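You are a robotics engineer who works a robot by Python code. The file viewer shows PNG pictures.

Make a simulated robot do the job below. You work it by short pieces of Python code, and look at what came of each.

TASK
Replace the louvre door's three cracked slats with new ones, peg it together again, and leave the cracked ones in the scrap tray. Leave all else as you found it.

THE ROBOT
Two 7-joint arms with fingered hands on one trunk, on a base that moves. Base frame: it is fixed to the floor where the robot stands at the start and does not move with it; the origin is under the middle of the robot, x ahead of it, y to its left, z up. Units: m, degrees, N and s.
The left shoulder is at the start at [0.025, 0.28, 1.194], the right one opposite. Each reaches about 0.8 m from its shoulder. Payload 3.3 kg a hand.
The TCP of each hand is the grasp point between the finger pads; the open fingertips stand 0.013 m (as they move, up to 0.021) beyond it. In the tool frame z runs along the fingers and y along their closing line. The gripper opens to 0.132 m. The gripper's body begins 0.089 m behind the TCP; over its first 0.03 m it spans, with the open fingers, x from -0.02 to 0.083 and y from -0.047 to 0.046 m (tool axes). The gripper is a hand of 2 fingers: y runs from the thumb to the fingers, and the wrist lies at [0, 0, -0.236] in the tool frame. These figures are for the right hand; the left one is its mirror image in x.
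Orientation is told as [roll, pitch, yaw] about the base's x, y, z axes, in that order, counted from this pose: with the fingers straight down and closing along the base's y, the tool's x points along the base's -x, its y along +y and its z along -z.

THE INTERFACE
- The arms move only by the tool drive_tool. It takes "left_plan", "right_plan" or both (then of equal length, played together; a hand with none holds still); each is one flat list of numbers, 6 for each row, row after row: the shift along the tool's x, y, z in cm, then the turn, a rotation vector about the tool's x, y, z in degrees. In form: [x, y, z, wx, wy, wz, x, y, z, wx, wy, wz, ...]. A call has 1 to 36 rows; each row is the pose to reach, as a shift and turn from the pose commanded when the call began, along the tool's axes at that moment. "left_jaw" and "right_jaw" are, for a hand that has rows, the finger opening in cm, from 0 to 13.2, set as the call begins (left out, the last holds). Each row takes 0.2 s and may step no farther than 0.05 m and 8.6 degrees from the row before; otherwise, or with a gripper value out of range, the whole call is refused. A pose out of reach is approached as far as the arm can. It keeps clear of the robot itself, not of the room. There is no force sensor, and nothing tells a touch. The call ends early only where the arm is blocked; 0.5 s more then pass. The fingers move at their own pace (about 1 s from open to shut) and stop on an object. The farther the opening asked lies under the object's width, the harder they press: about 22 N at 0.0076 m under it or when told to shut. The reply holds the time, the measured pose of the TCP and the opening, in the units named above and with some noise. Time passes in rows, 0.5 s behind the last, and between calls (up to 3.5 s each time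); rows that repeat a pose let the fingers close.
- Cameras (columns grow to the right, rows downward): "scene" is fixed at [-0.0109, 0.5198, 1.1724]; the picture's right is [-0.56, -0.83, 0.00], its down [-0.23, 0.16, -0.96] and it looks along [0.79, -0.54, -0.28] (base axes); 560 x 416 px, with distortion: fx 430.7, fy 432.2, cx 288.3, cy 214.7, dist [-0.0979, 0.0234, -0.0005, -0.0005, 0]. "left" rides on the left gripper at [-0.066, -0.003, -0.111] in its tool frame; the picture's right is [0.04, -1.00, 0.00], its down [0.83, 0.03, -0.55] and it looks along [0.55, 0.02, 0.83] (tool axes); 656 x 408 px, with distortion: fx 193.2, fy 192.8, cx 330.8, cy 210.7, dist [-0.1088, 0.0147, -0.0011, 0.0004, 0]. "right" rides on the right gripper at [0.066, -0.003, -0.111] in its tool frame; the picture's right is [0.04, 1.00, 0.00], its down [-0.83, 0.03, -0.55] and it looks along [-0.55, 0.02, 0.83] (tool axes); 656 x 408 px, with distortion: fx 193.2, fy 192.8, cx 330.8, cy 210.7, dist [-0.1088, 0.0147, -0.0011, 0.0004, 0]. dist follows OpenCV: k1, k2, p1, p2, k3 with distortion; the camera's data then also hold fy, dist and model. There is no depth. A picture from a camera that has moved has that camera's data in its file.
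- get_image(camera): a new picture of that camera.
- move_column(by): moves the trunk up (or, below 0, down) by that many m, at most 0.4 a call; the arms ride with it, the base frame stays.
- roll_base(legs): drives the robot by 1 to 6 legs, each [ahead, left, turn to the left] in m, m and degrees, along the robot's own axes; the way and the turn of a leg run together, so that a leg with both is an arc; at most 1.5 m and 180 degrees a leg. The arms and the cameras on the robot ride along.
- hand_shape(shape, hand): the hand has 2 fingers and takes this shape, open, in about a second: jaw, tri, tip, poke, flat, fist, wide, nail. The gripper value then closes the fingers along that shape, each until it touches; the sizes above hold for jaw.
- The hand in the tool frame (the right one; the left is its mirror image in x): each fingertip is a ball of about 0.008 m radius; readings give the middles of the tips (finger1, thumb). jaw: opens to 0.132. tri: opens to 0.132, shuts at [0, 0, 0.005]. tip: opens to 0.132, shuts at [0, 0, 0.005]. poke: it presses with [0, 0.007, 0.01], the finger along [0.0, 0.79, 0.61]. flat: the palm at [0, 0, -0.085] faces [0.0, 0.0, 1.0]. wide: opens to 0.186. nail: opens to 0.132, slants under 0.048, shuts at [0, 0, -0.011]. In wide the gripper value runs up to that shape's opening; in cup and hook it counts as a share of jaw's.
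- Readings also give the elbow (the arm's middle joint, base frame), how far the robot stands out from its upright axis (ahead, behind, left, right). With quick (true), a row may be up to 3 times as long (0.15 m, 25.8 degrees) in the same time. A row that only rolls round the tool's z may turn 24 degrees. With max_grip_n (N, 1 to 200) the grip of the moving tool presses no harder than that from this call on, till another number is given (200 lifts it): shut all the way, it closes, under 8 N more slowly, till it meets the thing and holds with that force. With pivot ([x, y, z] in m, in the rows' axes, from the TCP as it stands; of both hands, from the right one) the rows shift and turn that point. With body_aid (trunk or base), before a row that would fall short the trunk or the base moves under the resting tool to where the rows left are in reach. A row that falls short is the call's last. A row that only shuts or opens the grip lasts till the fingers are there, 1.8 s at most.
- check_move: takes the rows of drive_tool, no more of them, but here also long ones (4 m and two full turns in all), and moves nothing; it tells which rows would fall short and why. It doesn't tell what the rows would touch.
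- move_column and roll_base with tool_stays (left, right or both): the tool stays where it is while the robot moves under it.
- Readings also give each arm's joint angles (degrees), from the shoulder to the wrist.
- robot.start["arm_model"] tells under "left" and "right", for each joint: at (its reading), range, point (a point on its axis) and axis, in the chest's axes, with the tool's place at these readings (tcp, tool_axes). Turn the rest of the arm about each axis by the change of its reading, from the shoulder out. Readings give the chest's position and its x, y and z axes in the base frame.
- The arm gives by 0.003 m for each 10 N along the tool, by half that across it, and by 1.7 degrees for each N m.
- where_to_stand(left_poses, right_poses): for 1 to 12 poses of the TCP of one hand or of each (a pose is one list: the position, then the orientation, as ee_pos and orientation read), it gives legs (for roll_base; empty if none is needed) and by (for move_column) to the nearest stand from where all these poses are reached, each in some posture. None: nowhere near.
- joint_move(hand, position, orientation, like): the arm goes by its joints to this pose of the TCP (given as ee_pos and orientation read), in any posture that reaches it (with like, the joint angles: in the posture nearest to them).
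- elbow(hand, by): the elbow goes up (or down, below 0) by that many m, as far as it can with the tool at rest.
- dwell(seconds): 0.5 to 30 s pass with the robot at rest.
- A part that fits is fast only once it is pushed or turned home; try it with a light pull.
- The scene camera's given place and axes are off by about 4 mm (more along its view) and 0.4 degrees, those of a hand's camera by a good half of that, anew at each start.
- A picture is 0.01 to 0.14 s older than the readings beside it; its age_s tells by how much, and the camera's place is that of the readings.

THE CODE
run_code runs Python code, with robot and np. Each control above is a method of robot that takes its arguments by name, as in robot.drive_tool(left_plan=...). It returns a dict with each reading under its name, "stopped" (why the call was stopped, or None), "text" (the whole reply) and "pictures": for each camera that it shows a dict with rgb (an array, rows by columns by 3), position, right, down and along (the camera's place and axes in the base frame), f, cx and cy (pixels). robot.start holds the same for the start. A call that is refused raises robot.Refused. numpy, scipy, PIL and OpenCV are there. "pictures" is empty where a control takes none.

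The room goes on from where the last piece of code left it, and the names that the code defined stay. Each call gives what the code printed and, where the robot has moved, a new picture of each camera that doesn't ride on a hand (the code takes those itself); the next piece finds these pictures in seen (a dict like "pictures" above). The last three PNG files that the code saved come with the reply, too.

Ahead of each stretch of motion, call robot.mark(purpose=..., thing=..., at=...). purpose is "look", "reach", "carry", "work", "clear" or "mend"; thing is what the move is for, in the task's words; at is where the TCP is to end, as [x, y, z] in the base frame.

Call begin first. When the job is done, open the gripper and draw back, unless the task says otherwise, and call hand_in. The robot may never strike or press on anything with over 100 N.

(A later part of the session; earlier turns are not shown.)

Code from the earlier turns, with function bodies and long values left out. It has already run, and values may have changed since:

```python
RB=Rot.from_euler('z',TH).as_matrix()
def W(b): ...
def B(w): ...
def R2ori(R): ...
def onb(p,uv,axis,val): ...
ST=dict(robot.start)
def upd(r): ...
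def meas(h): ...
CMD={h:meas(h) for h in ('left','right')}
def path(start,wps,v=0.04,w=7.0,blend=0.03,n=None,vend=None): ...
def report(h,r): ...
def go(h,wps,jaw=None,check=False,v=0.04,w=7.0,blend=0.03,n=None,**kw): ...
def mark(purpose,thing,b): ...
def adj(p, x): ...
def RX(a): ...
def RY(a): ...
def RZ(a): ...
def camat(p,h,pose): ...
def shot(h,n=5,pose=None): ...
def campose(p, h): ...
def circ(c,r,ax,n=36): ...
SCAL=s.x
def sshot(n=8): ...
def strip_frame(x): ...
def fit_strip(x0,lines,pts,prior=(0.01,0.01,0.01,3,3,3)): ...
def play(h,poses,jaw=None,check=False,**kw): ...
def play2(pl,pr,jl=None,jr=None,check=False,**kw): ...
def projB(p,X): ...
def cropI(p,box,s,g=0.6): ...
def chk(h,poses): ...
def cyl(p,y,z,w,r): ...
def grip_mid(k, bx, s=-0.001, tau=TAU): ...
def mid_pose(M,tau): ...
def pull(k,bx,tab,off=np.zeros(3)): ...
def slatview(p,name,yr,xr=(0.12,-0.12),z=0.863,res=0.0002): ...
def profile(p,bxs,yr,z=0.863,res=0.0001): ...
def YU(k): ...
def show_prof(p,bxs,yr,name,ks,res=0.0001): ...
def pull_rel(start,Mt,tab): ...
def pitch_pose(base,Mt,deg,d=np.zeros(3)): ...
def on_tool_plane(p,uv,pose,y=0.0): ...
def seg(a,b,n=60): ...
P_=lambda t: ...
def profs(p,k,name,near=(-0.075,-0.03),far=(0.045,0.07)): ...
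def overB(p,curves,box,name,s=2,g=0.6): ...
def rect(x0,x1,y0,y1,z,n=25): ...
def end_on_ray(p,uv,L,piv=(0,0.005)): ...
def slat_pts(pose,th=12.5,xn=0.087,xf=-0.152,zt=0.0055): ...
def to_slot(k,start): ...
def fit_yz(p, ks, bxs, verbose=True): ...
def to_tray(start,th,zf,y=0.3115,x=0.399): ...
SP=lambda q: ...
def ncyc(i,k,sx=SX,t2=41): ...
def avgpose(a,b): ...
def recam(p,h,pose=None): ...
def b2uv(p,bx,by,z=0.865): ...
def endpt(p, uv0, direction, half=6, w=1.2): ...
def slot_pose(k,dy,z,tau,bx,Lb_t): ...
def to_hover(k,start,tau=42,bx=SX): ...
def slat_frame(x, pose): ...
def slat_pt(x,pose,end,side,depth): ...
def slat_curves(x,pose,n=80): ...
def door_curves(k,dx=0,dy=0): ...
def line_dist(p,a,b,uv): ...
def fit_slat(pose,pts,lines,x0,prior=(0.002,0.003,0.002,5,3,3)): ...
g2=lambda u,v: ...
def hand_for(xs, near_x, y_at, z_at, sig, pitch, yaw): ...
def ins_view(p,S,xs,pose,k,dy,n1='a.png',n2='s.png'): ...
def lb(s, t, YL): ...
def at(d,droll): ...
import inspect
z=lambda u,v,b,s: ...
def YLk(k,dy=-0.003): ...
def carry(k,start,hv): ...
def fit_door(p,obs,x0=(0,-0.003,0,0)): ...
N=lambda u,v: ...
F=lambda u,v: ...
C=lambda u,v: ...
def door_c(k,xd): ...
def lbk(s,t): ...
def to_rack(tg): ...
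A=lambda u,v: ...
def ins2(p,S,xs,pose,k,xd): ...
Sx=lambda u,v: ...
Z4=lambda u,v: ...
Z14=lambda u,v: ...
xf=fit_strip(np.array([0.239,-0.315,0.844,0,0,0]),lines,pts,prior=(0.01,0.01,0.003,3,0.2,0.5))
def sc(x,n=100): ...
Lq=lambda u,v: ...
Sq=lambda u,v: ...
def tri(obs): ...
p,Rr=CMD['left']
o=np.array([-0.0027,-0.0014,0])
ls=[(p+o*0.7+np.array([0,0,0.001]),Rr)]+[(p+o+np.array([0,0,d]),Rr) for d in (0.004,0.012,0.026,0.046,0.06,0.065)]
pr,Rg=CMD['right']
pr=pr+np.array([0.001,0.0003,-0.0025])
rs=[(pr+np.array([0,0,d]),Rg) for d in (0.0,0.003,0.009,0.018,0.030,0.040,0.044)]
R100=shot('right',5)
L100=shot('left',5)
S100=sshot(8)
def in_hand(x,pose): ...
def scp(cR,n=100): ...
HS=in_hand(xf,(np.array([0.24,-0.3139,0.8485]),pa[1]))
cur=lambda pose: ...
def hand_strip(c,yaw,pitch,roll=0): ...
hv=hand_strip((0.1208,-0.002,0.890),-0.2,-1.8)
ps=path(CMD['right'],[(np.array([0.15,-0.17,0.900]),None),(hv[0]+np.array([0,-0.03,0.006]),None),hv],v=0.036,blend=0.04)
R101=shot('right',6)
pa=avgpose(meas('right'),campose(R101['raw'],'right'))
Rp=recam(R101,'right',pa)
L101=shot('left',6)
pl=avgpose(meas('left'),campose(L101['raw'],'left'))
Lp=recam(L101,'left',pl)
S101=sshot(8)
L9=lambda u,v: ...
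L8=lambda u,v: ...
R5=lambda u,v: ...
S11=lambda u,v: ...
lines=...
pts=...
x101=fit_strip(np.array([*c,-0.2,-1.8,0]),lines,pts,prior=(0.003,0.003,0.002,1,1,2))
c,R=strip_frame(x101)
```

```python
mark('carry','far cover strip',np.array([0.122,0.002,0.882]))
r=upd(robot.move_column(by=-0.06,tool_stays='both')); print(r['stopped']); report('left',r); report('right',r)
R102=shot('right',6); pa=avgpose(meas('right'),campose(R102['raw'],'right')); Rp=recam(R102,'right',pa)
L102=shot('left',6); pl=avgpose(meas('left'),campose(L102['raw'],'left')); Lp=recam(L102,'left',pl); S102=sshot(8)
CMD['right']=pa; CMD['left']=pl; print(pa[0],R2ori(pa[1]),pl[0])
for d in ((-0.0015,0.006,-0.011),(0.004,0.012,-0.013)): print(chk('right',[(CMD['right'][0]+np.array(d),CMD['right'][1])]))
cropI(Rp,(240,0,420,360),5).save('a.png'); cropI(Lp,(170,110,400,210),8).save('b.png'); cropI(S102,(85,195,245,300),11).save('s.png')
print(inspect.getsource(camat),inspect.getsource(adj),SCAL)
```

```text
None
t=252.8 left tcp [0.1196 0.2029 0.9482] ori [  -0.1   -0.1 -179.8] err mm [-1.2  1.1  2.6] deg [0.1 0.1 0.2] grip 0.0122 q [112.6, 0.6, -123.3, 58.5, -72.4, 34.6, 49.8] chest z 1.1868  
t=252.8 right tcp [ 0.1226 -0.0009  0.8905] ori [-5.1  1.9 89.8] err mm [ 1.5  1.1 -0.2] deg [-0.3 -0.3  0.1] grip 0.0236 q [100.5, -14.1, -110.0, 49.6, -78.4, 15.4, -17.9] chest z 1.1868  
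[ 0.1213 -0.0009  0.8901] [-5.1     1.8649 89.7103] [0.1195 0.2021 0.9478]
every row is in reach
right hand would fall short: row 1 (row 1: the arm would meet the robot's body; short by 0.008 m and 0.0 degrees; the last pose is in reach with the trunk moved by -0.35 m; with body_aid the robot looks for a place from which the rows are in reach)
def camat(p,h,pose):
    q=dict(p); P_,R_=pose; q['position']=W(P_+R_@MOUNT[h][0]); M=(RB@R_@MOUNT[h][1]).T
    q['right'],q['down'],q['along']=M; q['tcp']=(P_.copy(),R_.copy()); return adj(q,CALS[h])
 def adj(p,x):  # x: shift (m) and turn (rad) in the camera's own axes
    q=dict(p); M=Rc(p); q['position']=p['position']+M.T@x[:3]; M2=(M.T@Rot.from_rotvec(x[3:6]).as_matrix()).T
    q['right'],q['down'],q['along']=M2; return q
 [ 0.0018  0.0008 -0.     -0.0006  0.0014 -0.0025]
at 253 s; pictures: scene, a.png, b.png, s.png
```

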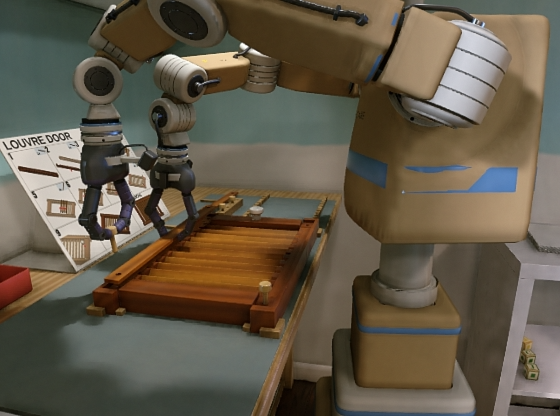

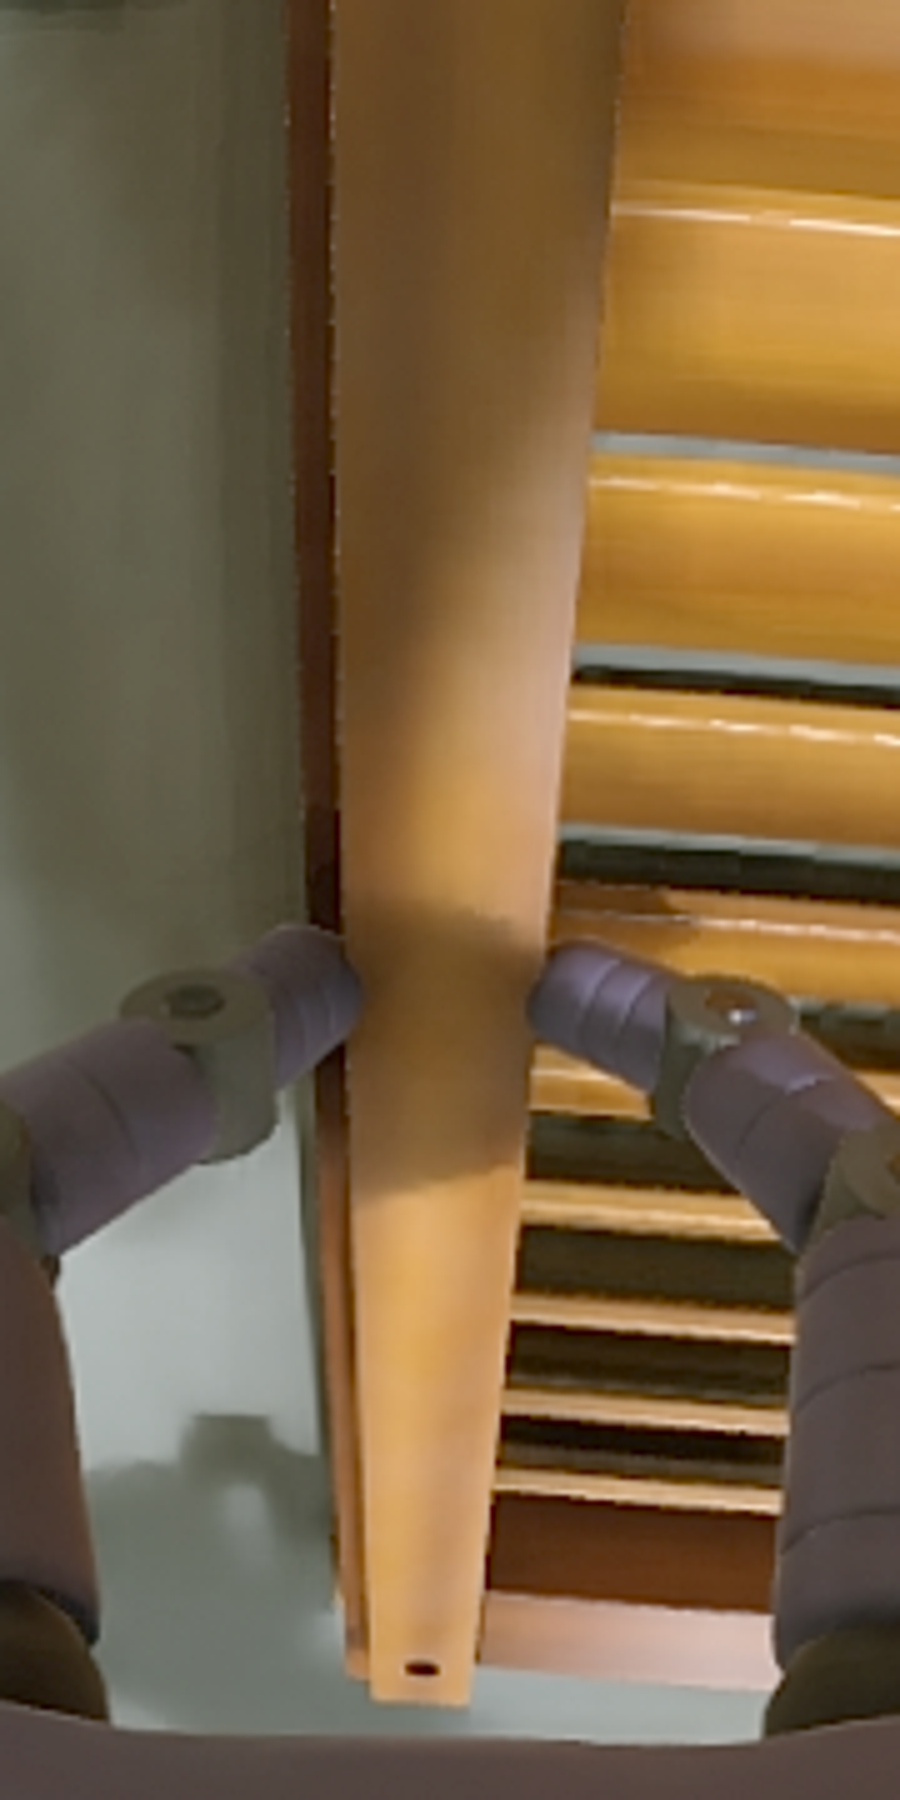

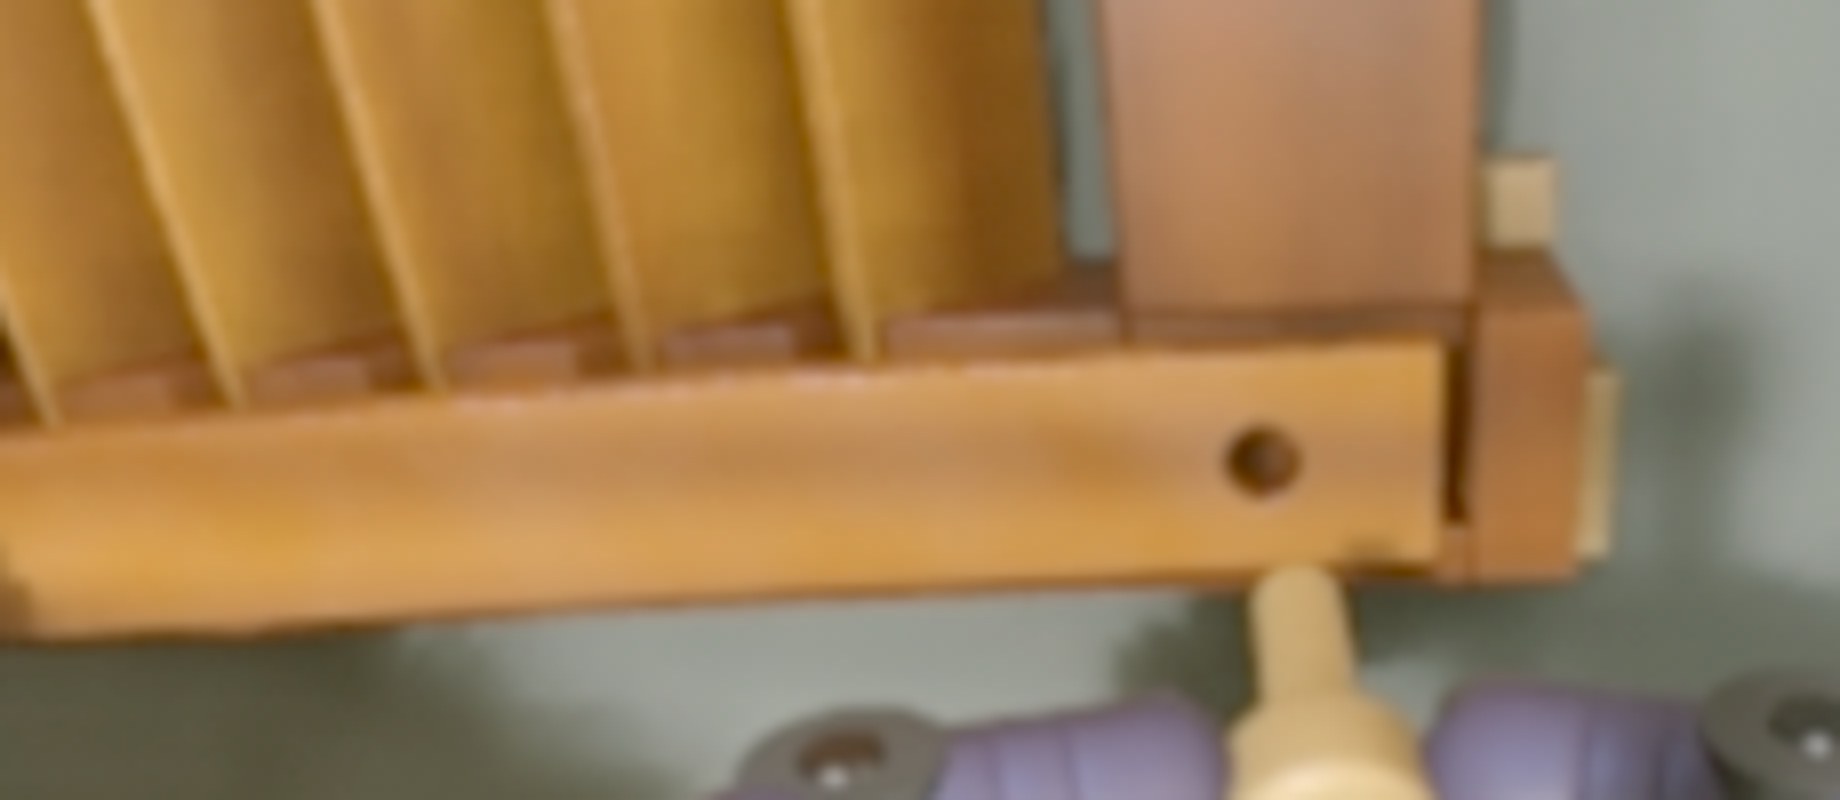

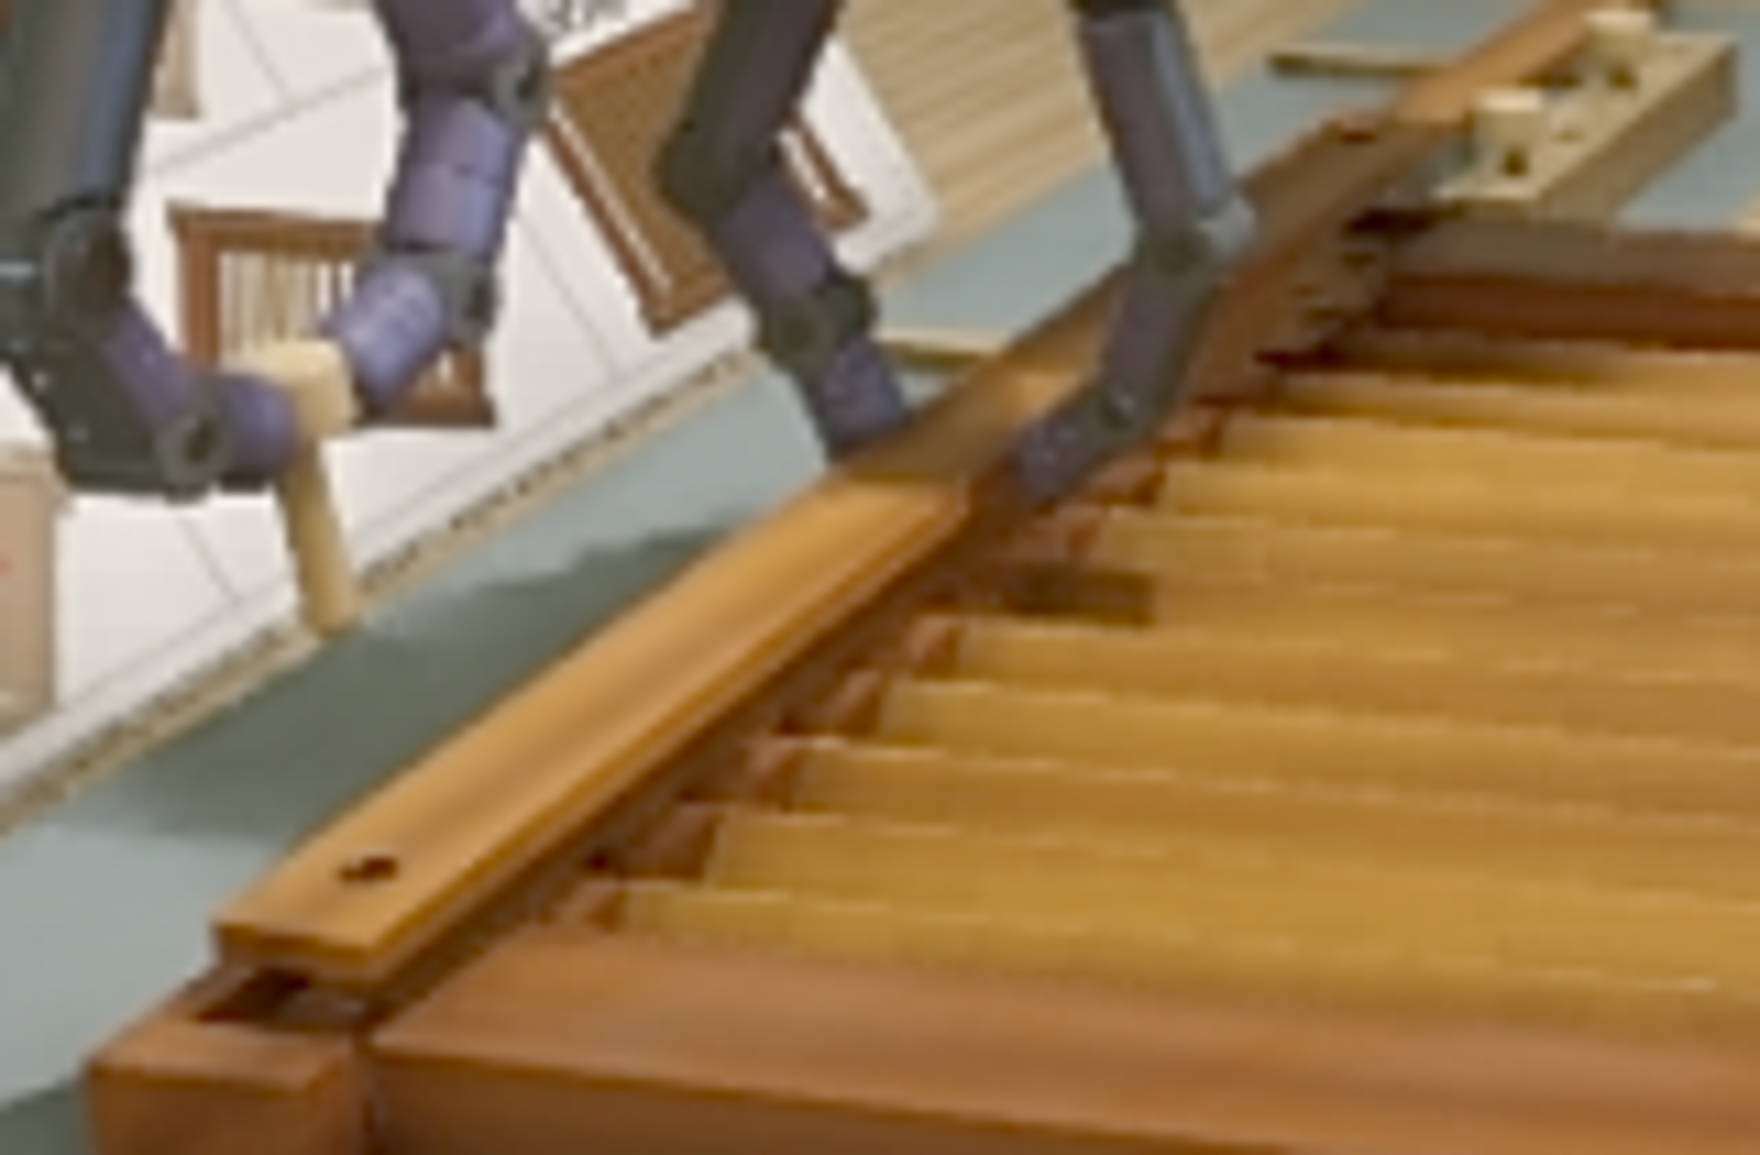

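```python
def shiftcam(p,d,yaw=0,about=(0,0,0)):
    q=dict(p); Q=RZ(yaw); b=np.array(about)+Q@(B(p['position'])-np.array(about))+np.array(d); q['position']=W(b)
    for k in ('right','down','along'): q[k]=RB@Q@RB.T@np.array(p[k])
    return q
a=[onb(Lp,L8(*q),2,0.8705) for q in [(1135,310),(1465,303),(1465,525),(1560,580),(1477,315),(1470,520)]]; print(np.round(a,4))
dL=np.array([np.mean([0.1072-a[0][0],0.1072-a[1][0],0.1355-a[2][0],0.1445-a[3][0]]),0.223-0.5*(a[4][1]+a[5][1]),0]); print(dL)
e=np.array([onb(Rp,R5(*q),2,0.8705) for q in [(286,20),(294,500),(305,880),(318,1200),(340,1550),(349,1675)]]); k_,b_=np.polyfit(e[:,1],e[:,0],1); print(np.degrees(k_),b_)
Lc=shiftcam(Lp,dL); Rc_=shiftcam(Rp,(0.1445-b_,0,0),np.degrees(k_),(b_,0,0))
print([np.round(onb(Rc_,R5(*q),2,0.8705),4) for q in [(286,20),(349,1675)]])
print('scene hole',projB(S100,[(0.1215,0.2015,0.8645),(0.1213,-0.1995,0.8645)]),np.array(z(432,1270,(75,160),10)),np.array(z(1338,587,(75,160),10)))
lines=[(Rc_,1,0,[R5(*q) for q in [(333,20),(337,500),(344,880),(352,1200),(365,1550),(371,1680)]]),(Rc_,-1,0,[R5(*q) for q in [(625,20),(586,500),(553,880),(520,1200),(486,1550),(473,1680)]]),
       (Lc,1,0,[L8(*q) for q in [(1400,566),(800,596),(300,630)]]),(Lc,-1,-0.006,[L8(*q) for q in [(1400,340),(950,360),(400,394),(50,426)]])]
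pts=[(Rc_,(0,0.2005,0),R5(422,1669)),(Lc,(0,0.2005,0),L8(1263,461)),(S102,(0,0.2005,0),S11(369,869)),(S102,(0,-0.2005,0),S11(1356,135)),(S102,(0.013,0.22,0),S11(215,925)),(S102,(-0.013,0.22,0),S11(372,948))]
x102=fit_strip(x101,lines,pts,prior=(0.003,0.003,0.002,1,1,2))
c,R=strip_frame(x102); print('left end',c+R@[0,0.22,0],'right end',c+R@[0,-0.22,0], 'end seen',onb(Lc,L8(1441,450),2,(c+R@[0,0.22,0])[2]))
```

```text
[[0.1054 0.1818 0.8705]
 [0.106  0.2221 0.8705]
 [0.1353 0.2227 0.8705]
 [0.1436 0.2356 0.8705]
 [0.1075 0.2236 0.8705]
 [0.1346 0.2233 0.8705]]
[ 0.001  -0.0004  0.    ]
0.12216800123125576 0.14468470797841085
[array([ 0.1444, -0.1095,  0.8705]), array([0.1443, 0.2378, 0.8705])]
scene hole [[118.884  285.9319]
 [208.4793 217.7116]] [117.7 286.5] [208.3 218.2]
fit [ 0.1219 -0.0021  0.8886 -0.0139 -1.2432 -2.5514] rms 0.5303841739897737 sd [0.0001 0.0007 0.0006 0.0537 0.1733 2.5768]
left end [0.122  0.2179 0.8839] right end [ 0.1219 -0.222   0.8934] end seen [0.1208 0.2177 0.8839]
at 253 s; pictures: none, as the robot has not moved
```

```python
c,R=strip_frame(x102); Rq_=RX(-3.0-x102[4])
tgt=(pa[0]+np.array([-0.0006,0.002,0.8825-c[2]]),Rq_@pa[1])
go('right',[tgt],n=4)
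def look3(nm):
    global pa,pl,Rp,Lp,Sp
    r_=shot('right',6); pa=avgpose(meas('right'),campose(r_['raw'],'right')); Rp=recam(r_,'right',pa)
    l_=shot('left',6); pl=avgpose(meas('left'),campose(l_['raw'],'left')); Lp=recam(l_,'left',pl); Sp=sshot(8)
    PIC[nm]=(Rp,Lp,Sp,pa,pl); print('R',pa[0],R2ori(pa[1]),'L',pl[0])
PIC={}
look3(103)
cropI(Rp,(240,0,420,360),5).save('a.png'); cropI(Lp,(170,110,400,210),8).save('b.png'); cropI(Sp,(85,195,245,300),11).save('s.png')
```

```text
t=253.7 right tcp [0.1211 0.0007 0.8846] ori [-5.1  3.2 89.9] err mm [ 0.4 -0.4  0.6] deg [0.4 0.  0.1] grip 0.0236 q [101.8, -16.8, -115.2, 48.2, -76.5, 19.9, -16.7] chest z 1.1847  
R [0.1206 0.001  0.8852] [-5.0688  3.1436 89.8425] L [0.1196 0.2021 0.9476]
at 254 s; pictures: scene, a.png, b.png, s.png
```

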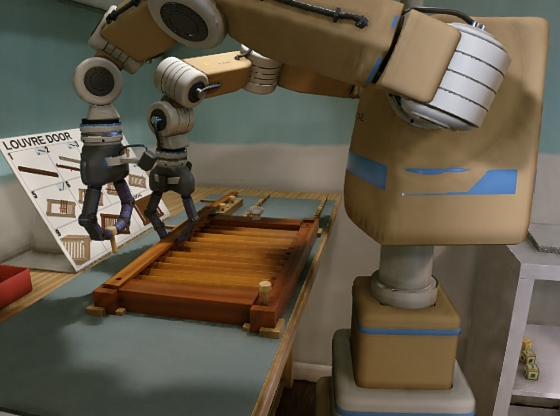

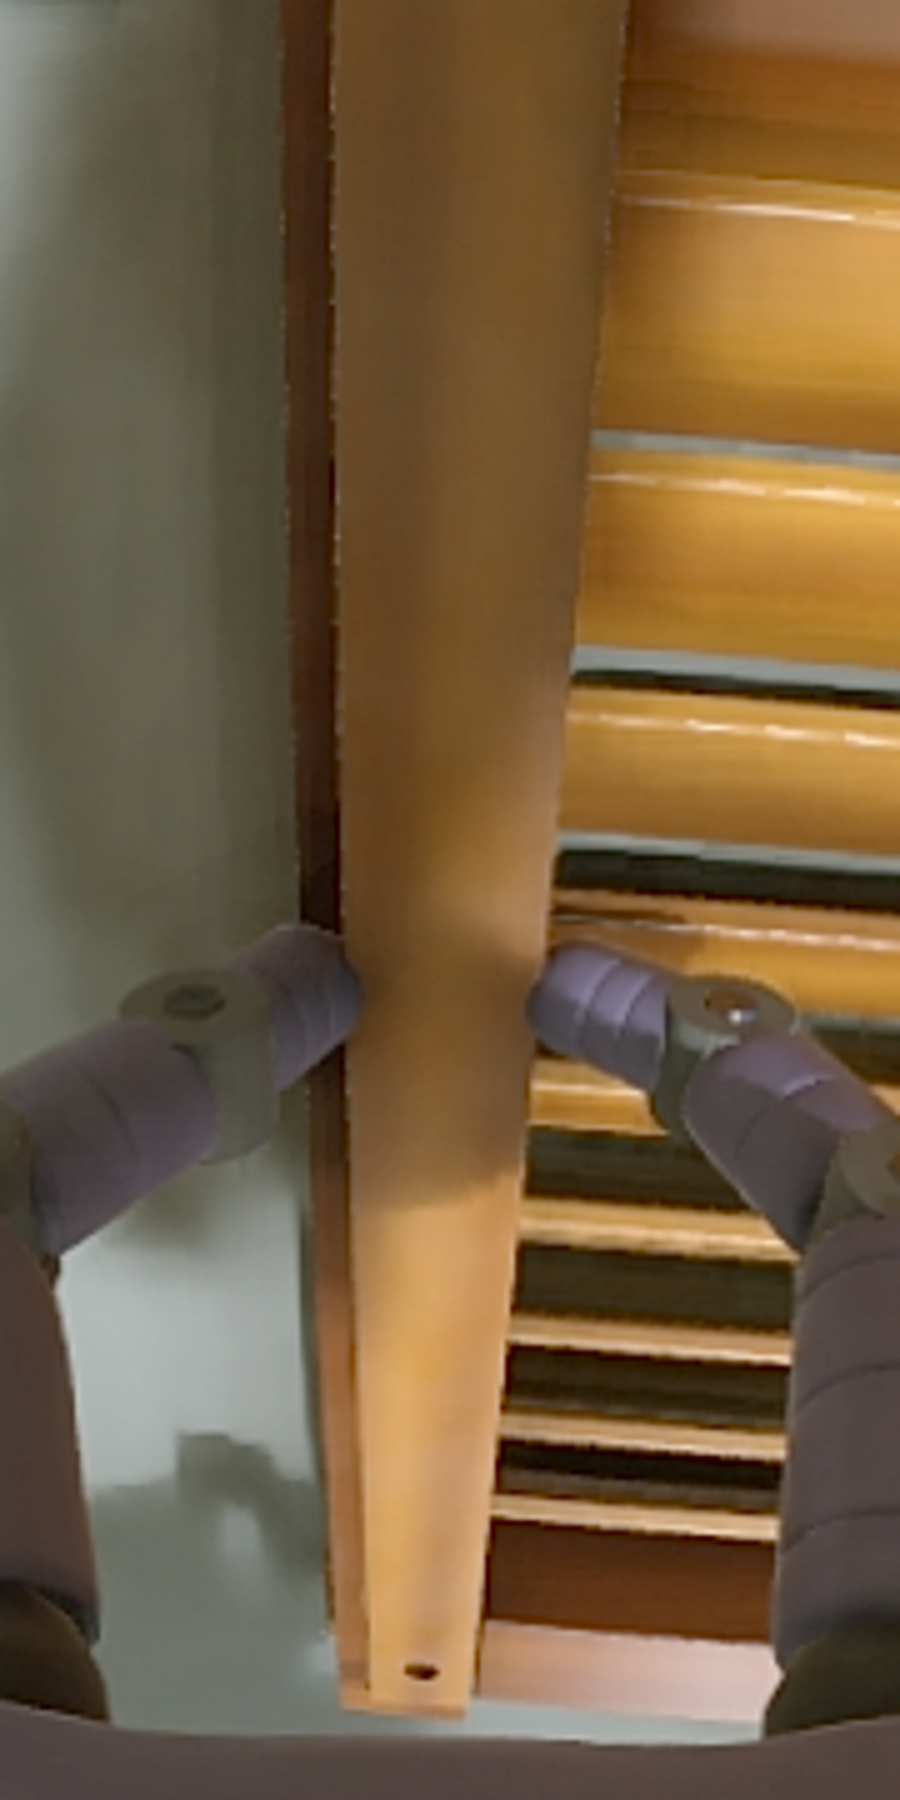

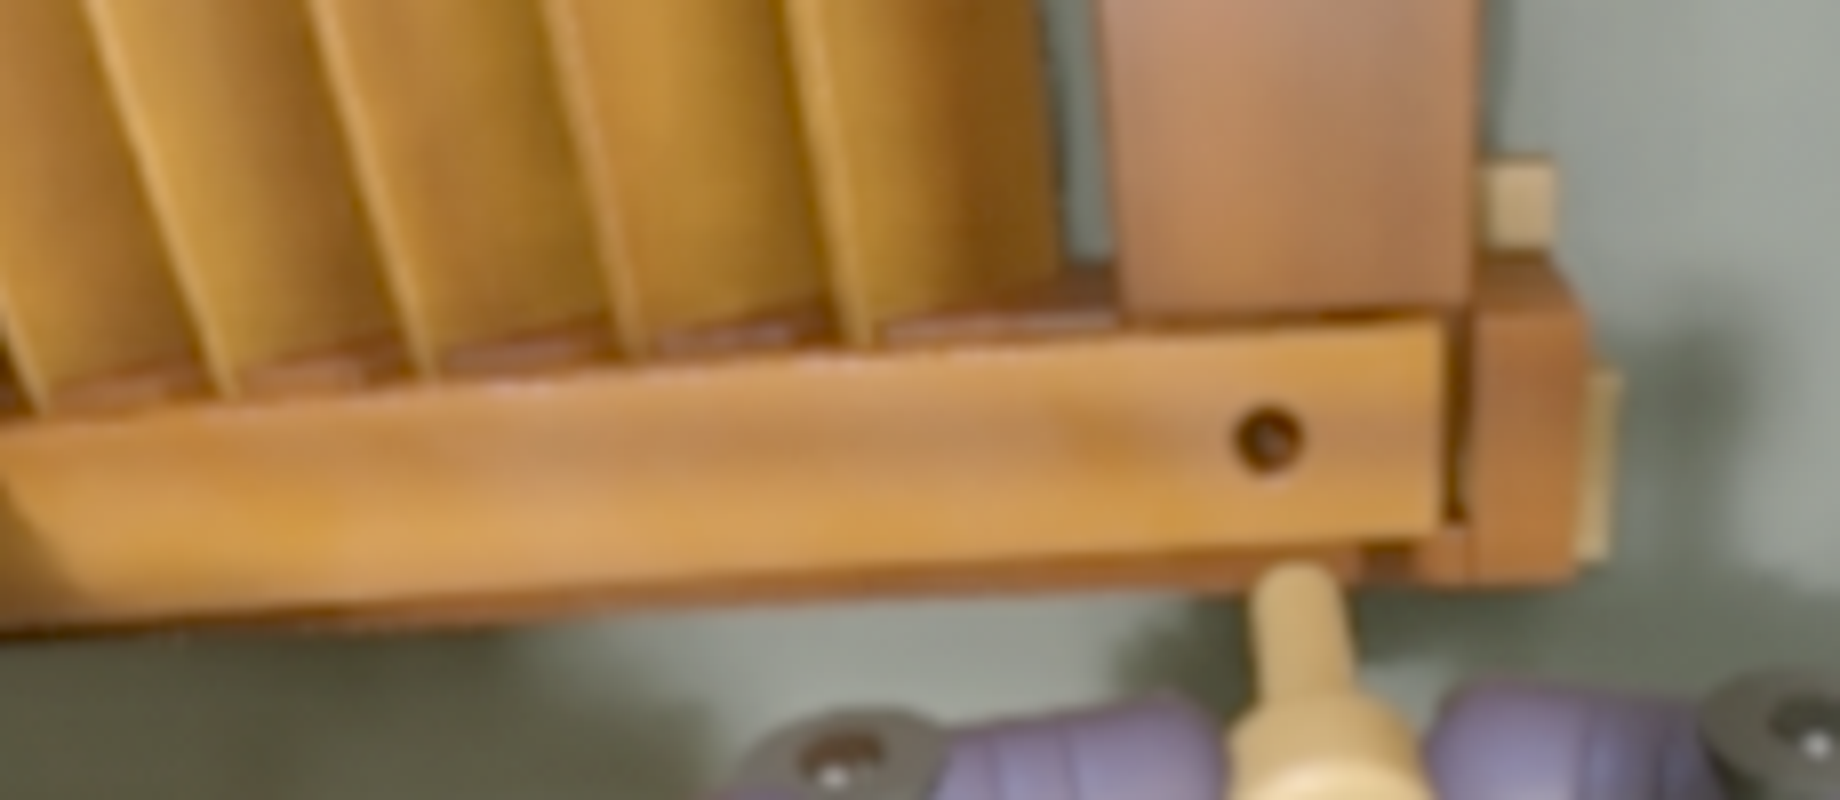

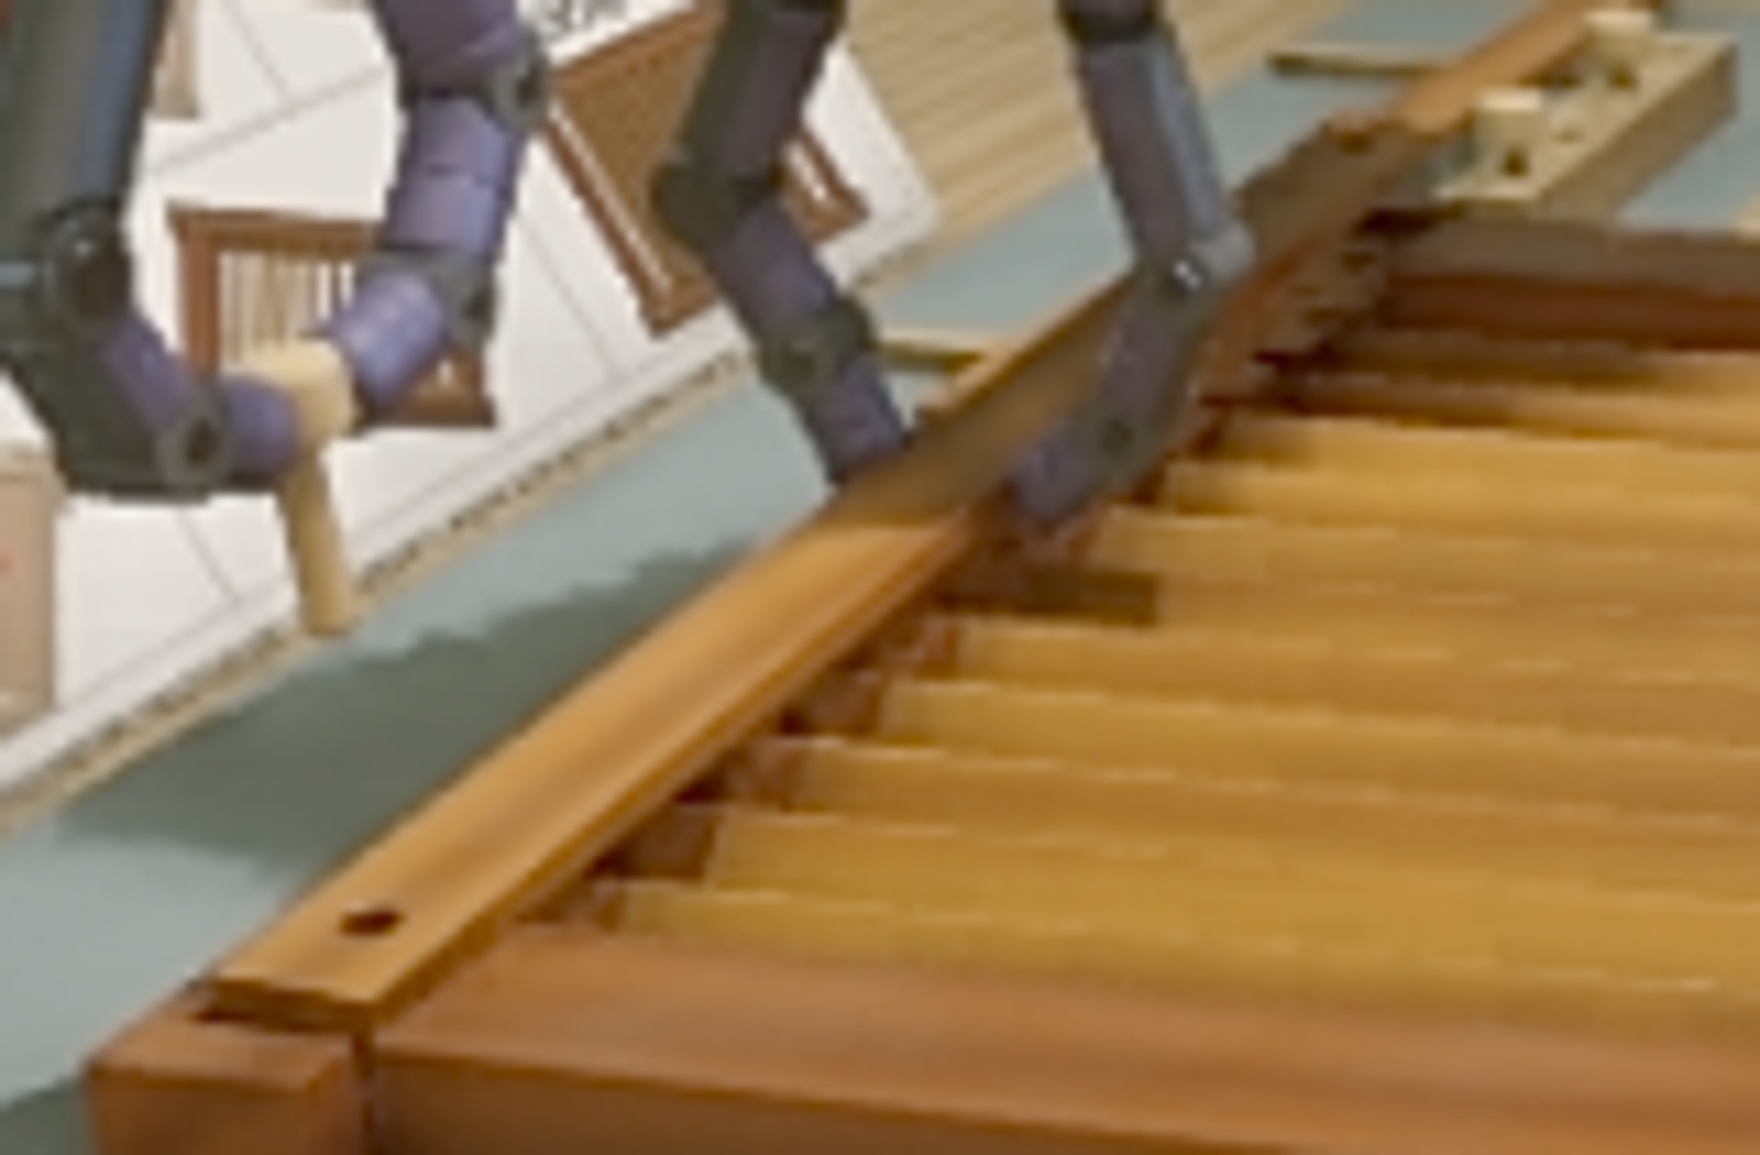

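```python
a=[onb(Lp,L8(*q),2,0.8705) for q in [(1135,311),(1465,304),(1465,525),(1560,581),(1477,315),(1470,520)]]
dL=np.array([np.mean([0.1072-a[0][0],0.1072-a[1][0],0.1355-a[2][0],0.1445-a[3][0]]),0.223-0.5*(a[4][1]+a[5][1]),0]); print(dL)
e=np.array([onb(Rp,R5(*q),2,0.8705) for q in [(279,20),(288,500),(300,880),(313,1200),(331,1550),(341,1700)]]); k_,b_=np.polyfit(e[:,1],e[:,0],1); print(np.degrees(k_),b_)
Lc=shiftcam(Lp,dL); Rc_=shiftcam(Rp,(0.1445-b_,0,0),np.degrees(k_),(b_,0,0))
lines=[(Rc_,1,0,[R5(*q) for q in [(333,20),(337,500),(344,880),(352,1200),(365,1550),(371,1680)]]),(Rc_,-1,0,[R5(*q) for q in [(625,20),(586,500),(553,880),(520,1200),(486,1550),(473,1680)]]),
       (Lc,1,0,[L8(*q) for q in [(1400,539),(800,572),(300,608)]]),(Lc,-1,-0.006,[L8(*q) for q in [(1400,318),(950,338),(400,378),(50,412)]])]
pts=[(Rc_,(0,0.2005,0),R5(422,1671)),(Lc,(0,0.2005,0),L8(1268,438)),(Sp,(0,0.2005,0),S11(371,921)),(Sp,(0,-0.2005,0),S11(1354,142)),(Sp,(0.013,0.22,0),S11(212,978)),(Sp,(-0.013,0.22,0),S11(376,1000))]
x103=fit_strip(x102+np.array([0,0.002,-0.005,0,-1.3,2.5]),lines,pts,prior=(0.003,0.003,0.002,1,1,2))
c,R=strip_frame(x103); print('left end',c+R@[0,0.22,0],'right end',c+R@[0,-0.22,0], 'end seen',onb(Lc,L8(1443,450),2,(c+R@[0,0.22,0])[2]))
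overB(Lc,scp((c,R),300)+rect(0.1072,0.1355,0.18,0.223,0.8705,30),(300,140,380,190),'b.png',20)
```

```text
[ 0.001  -0.0005  0.    ]
0.05813675722354646 0.1438679875535561
fit [ 0.122  -0.0013  0.8839  0.086  -2.229  -1.754 ] rms 0.5745819519407828 sd [0.0001 0.0008 0.0006 0.0559 0.1785 1.9043]
left end [0.1217 0.2185 0.8754] right end [ 0.1224 -0.2211  0.8925] end seen [0.1239 0.2187 0.8754]
at 254 s; pictures: b.png
```

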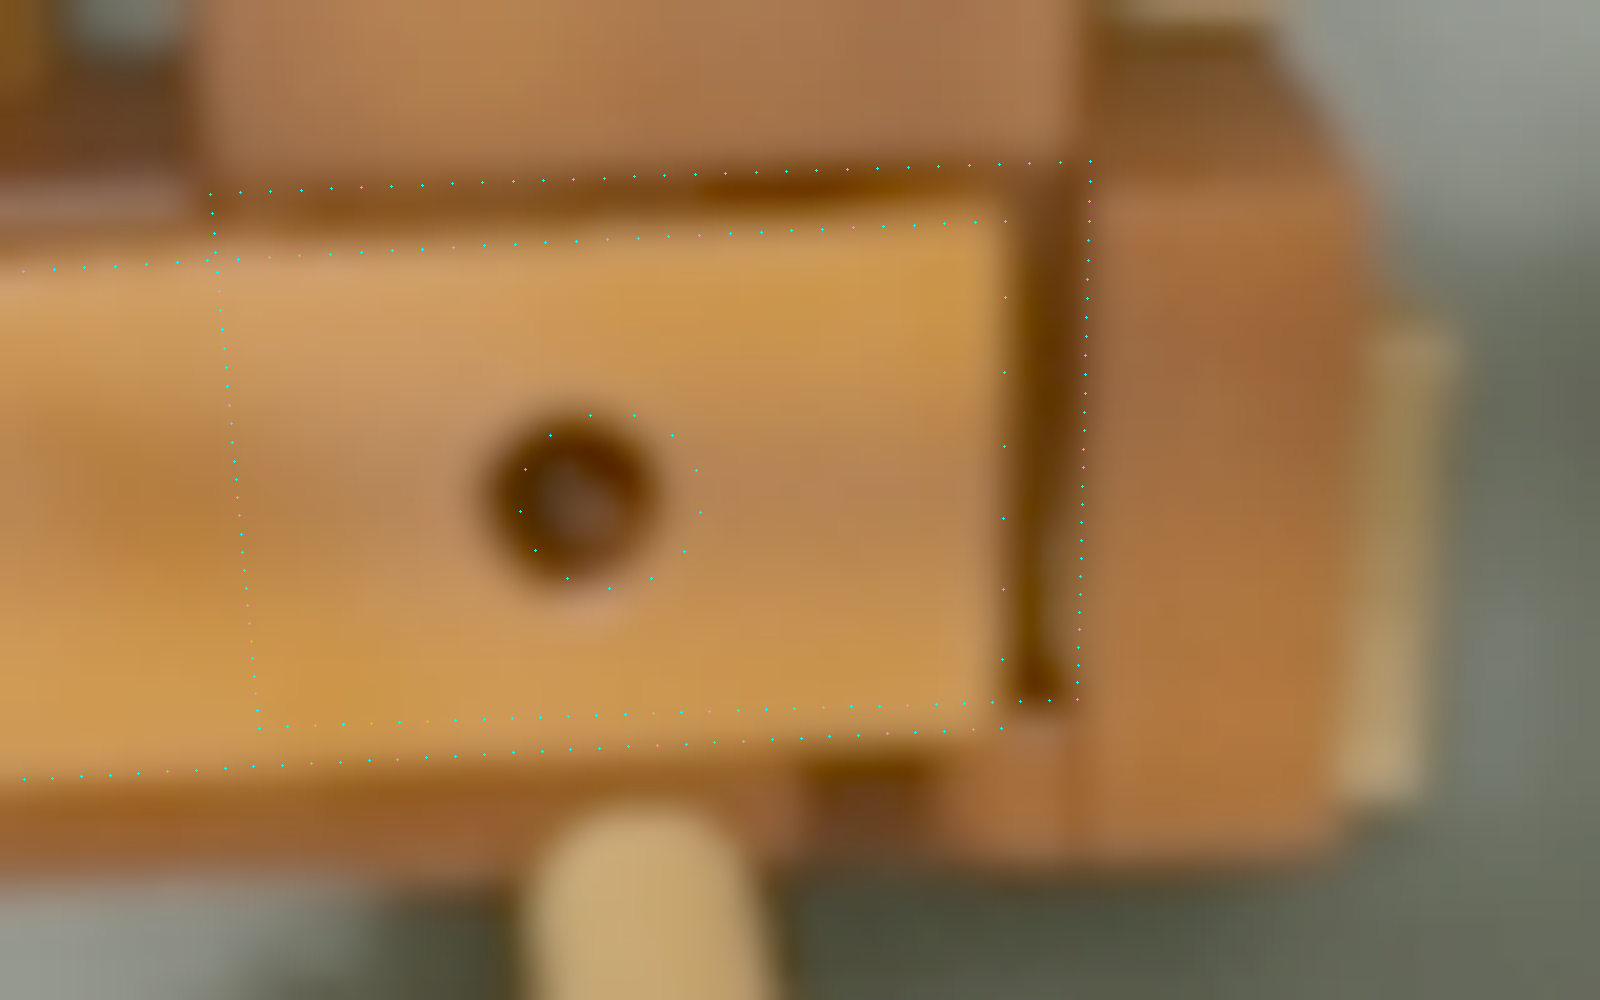

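```python
p,Rr=CMD['right']
play('right',[(p+np.array([-0.0006,0.0003,-0.001]),RX(-0.4)@Rr),(p+np.array([-0.0006,0.001,-0.002]),RX(-0.9)@Rr),(p+np.array([-0.0006,0.003,-0.0023]),RX(-1.1)@Rr)])
look3(104)
cropI(Rp,(240,0,420,360),5).save('a.png'); cropI(Lp,(300,140,380,190),20).save('b.png'); cropI(Sp,(85,195,245,300),11).save('s.png')
```

```text
t=254.4 right tcp [0.1213 0.0003 0.8845] ori [-5.1  3.1 89.9] err mm [ 1.3 -3.8  2.8] deg [1.6 0.  0.1] grip 0.0236 q [101.8, -16.7, -115.2, 48.2, -76.5, 19.8, -16.7] chest z 1.1847  
!! right hand out of reach, approached as far as the arm can: row 3 (row 3: the arm would meet the robot's body; short by 0.004 m and 1.0 degrees)
R [0.1209 0.0007 0.8851] [-5.0887  3.0897 89.8155] L [0.1196 0.202  0.9473]
at 254 s; pictures: scene, a.png, b.png, s.png
```

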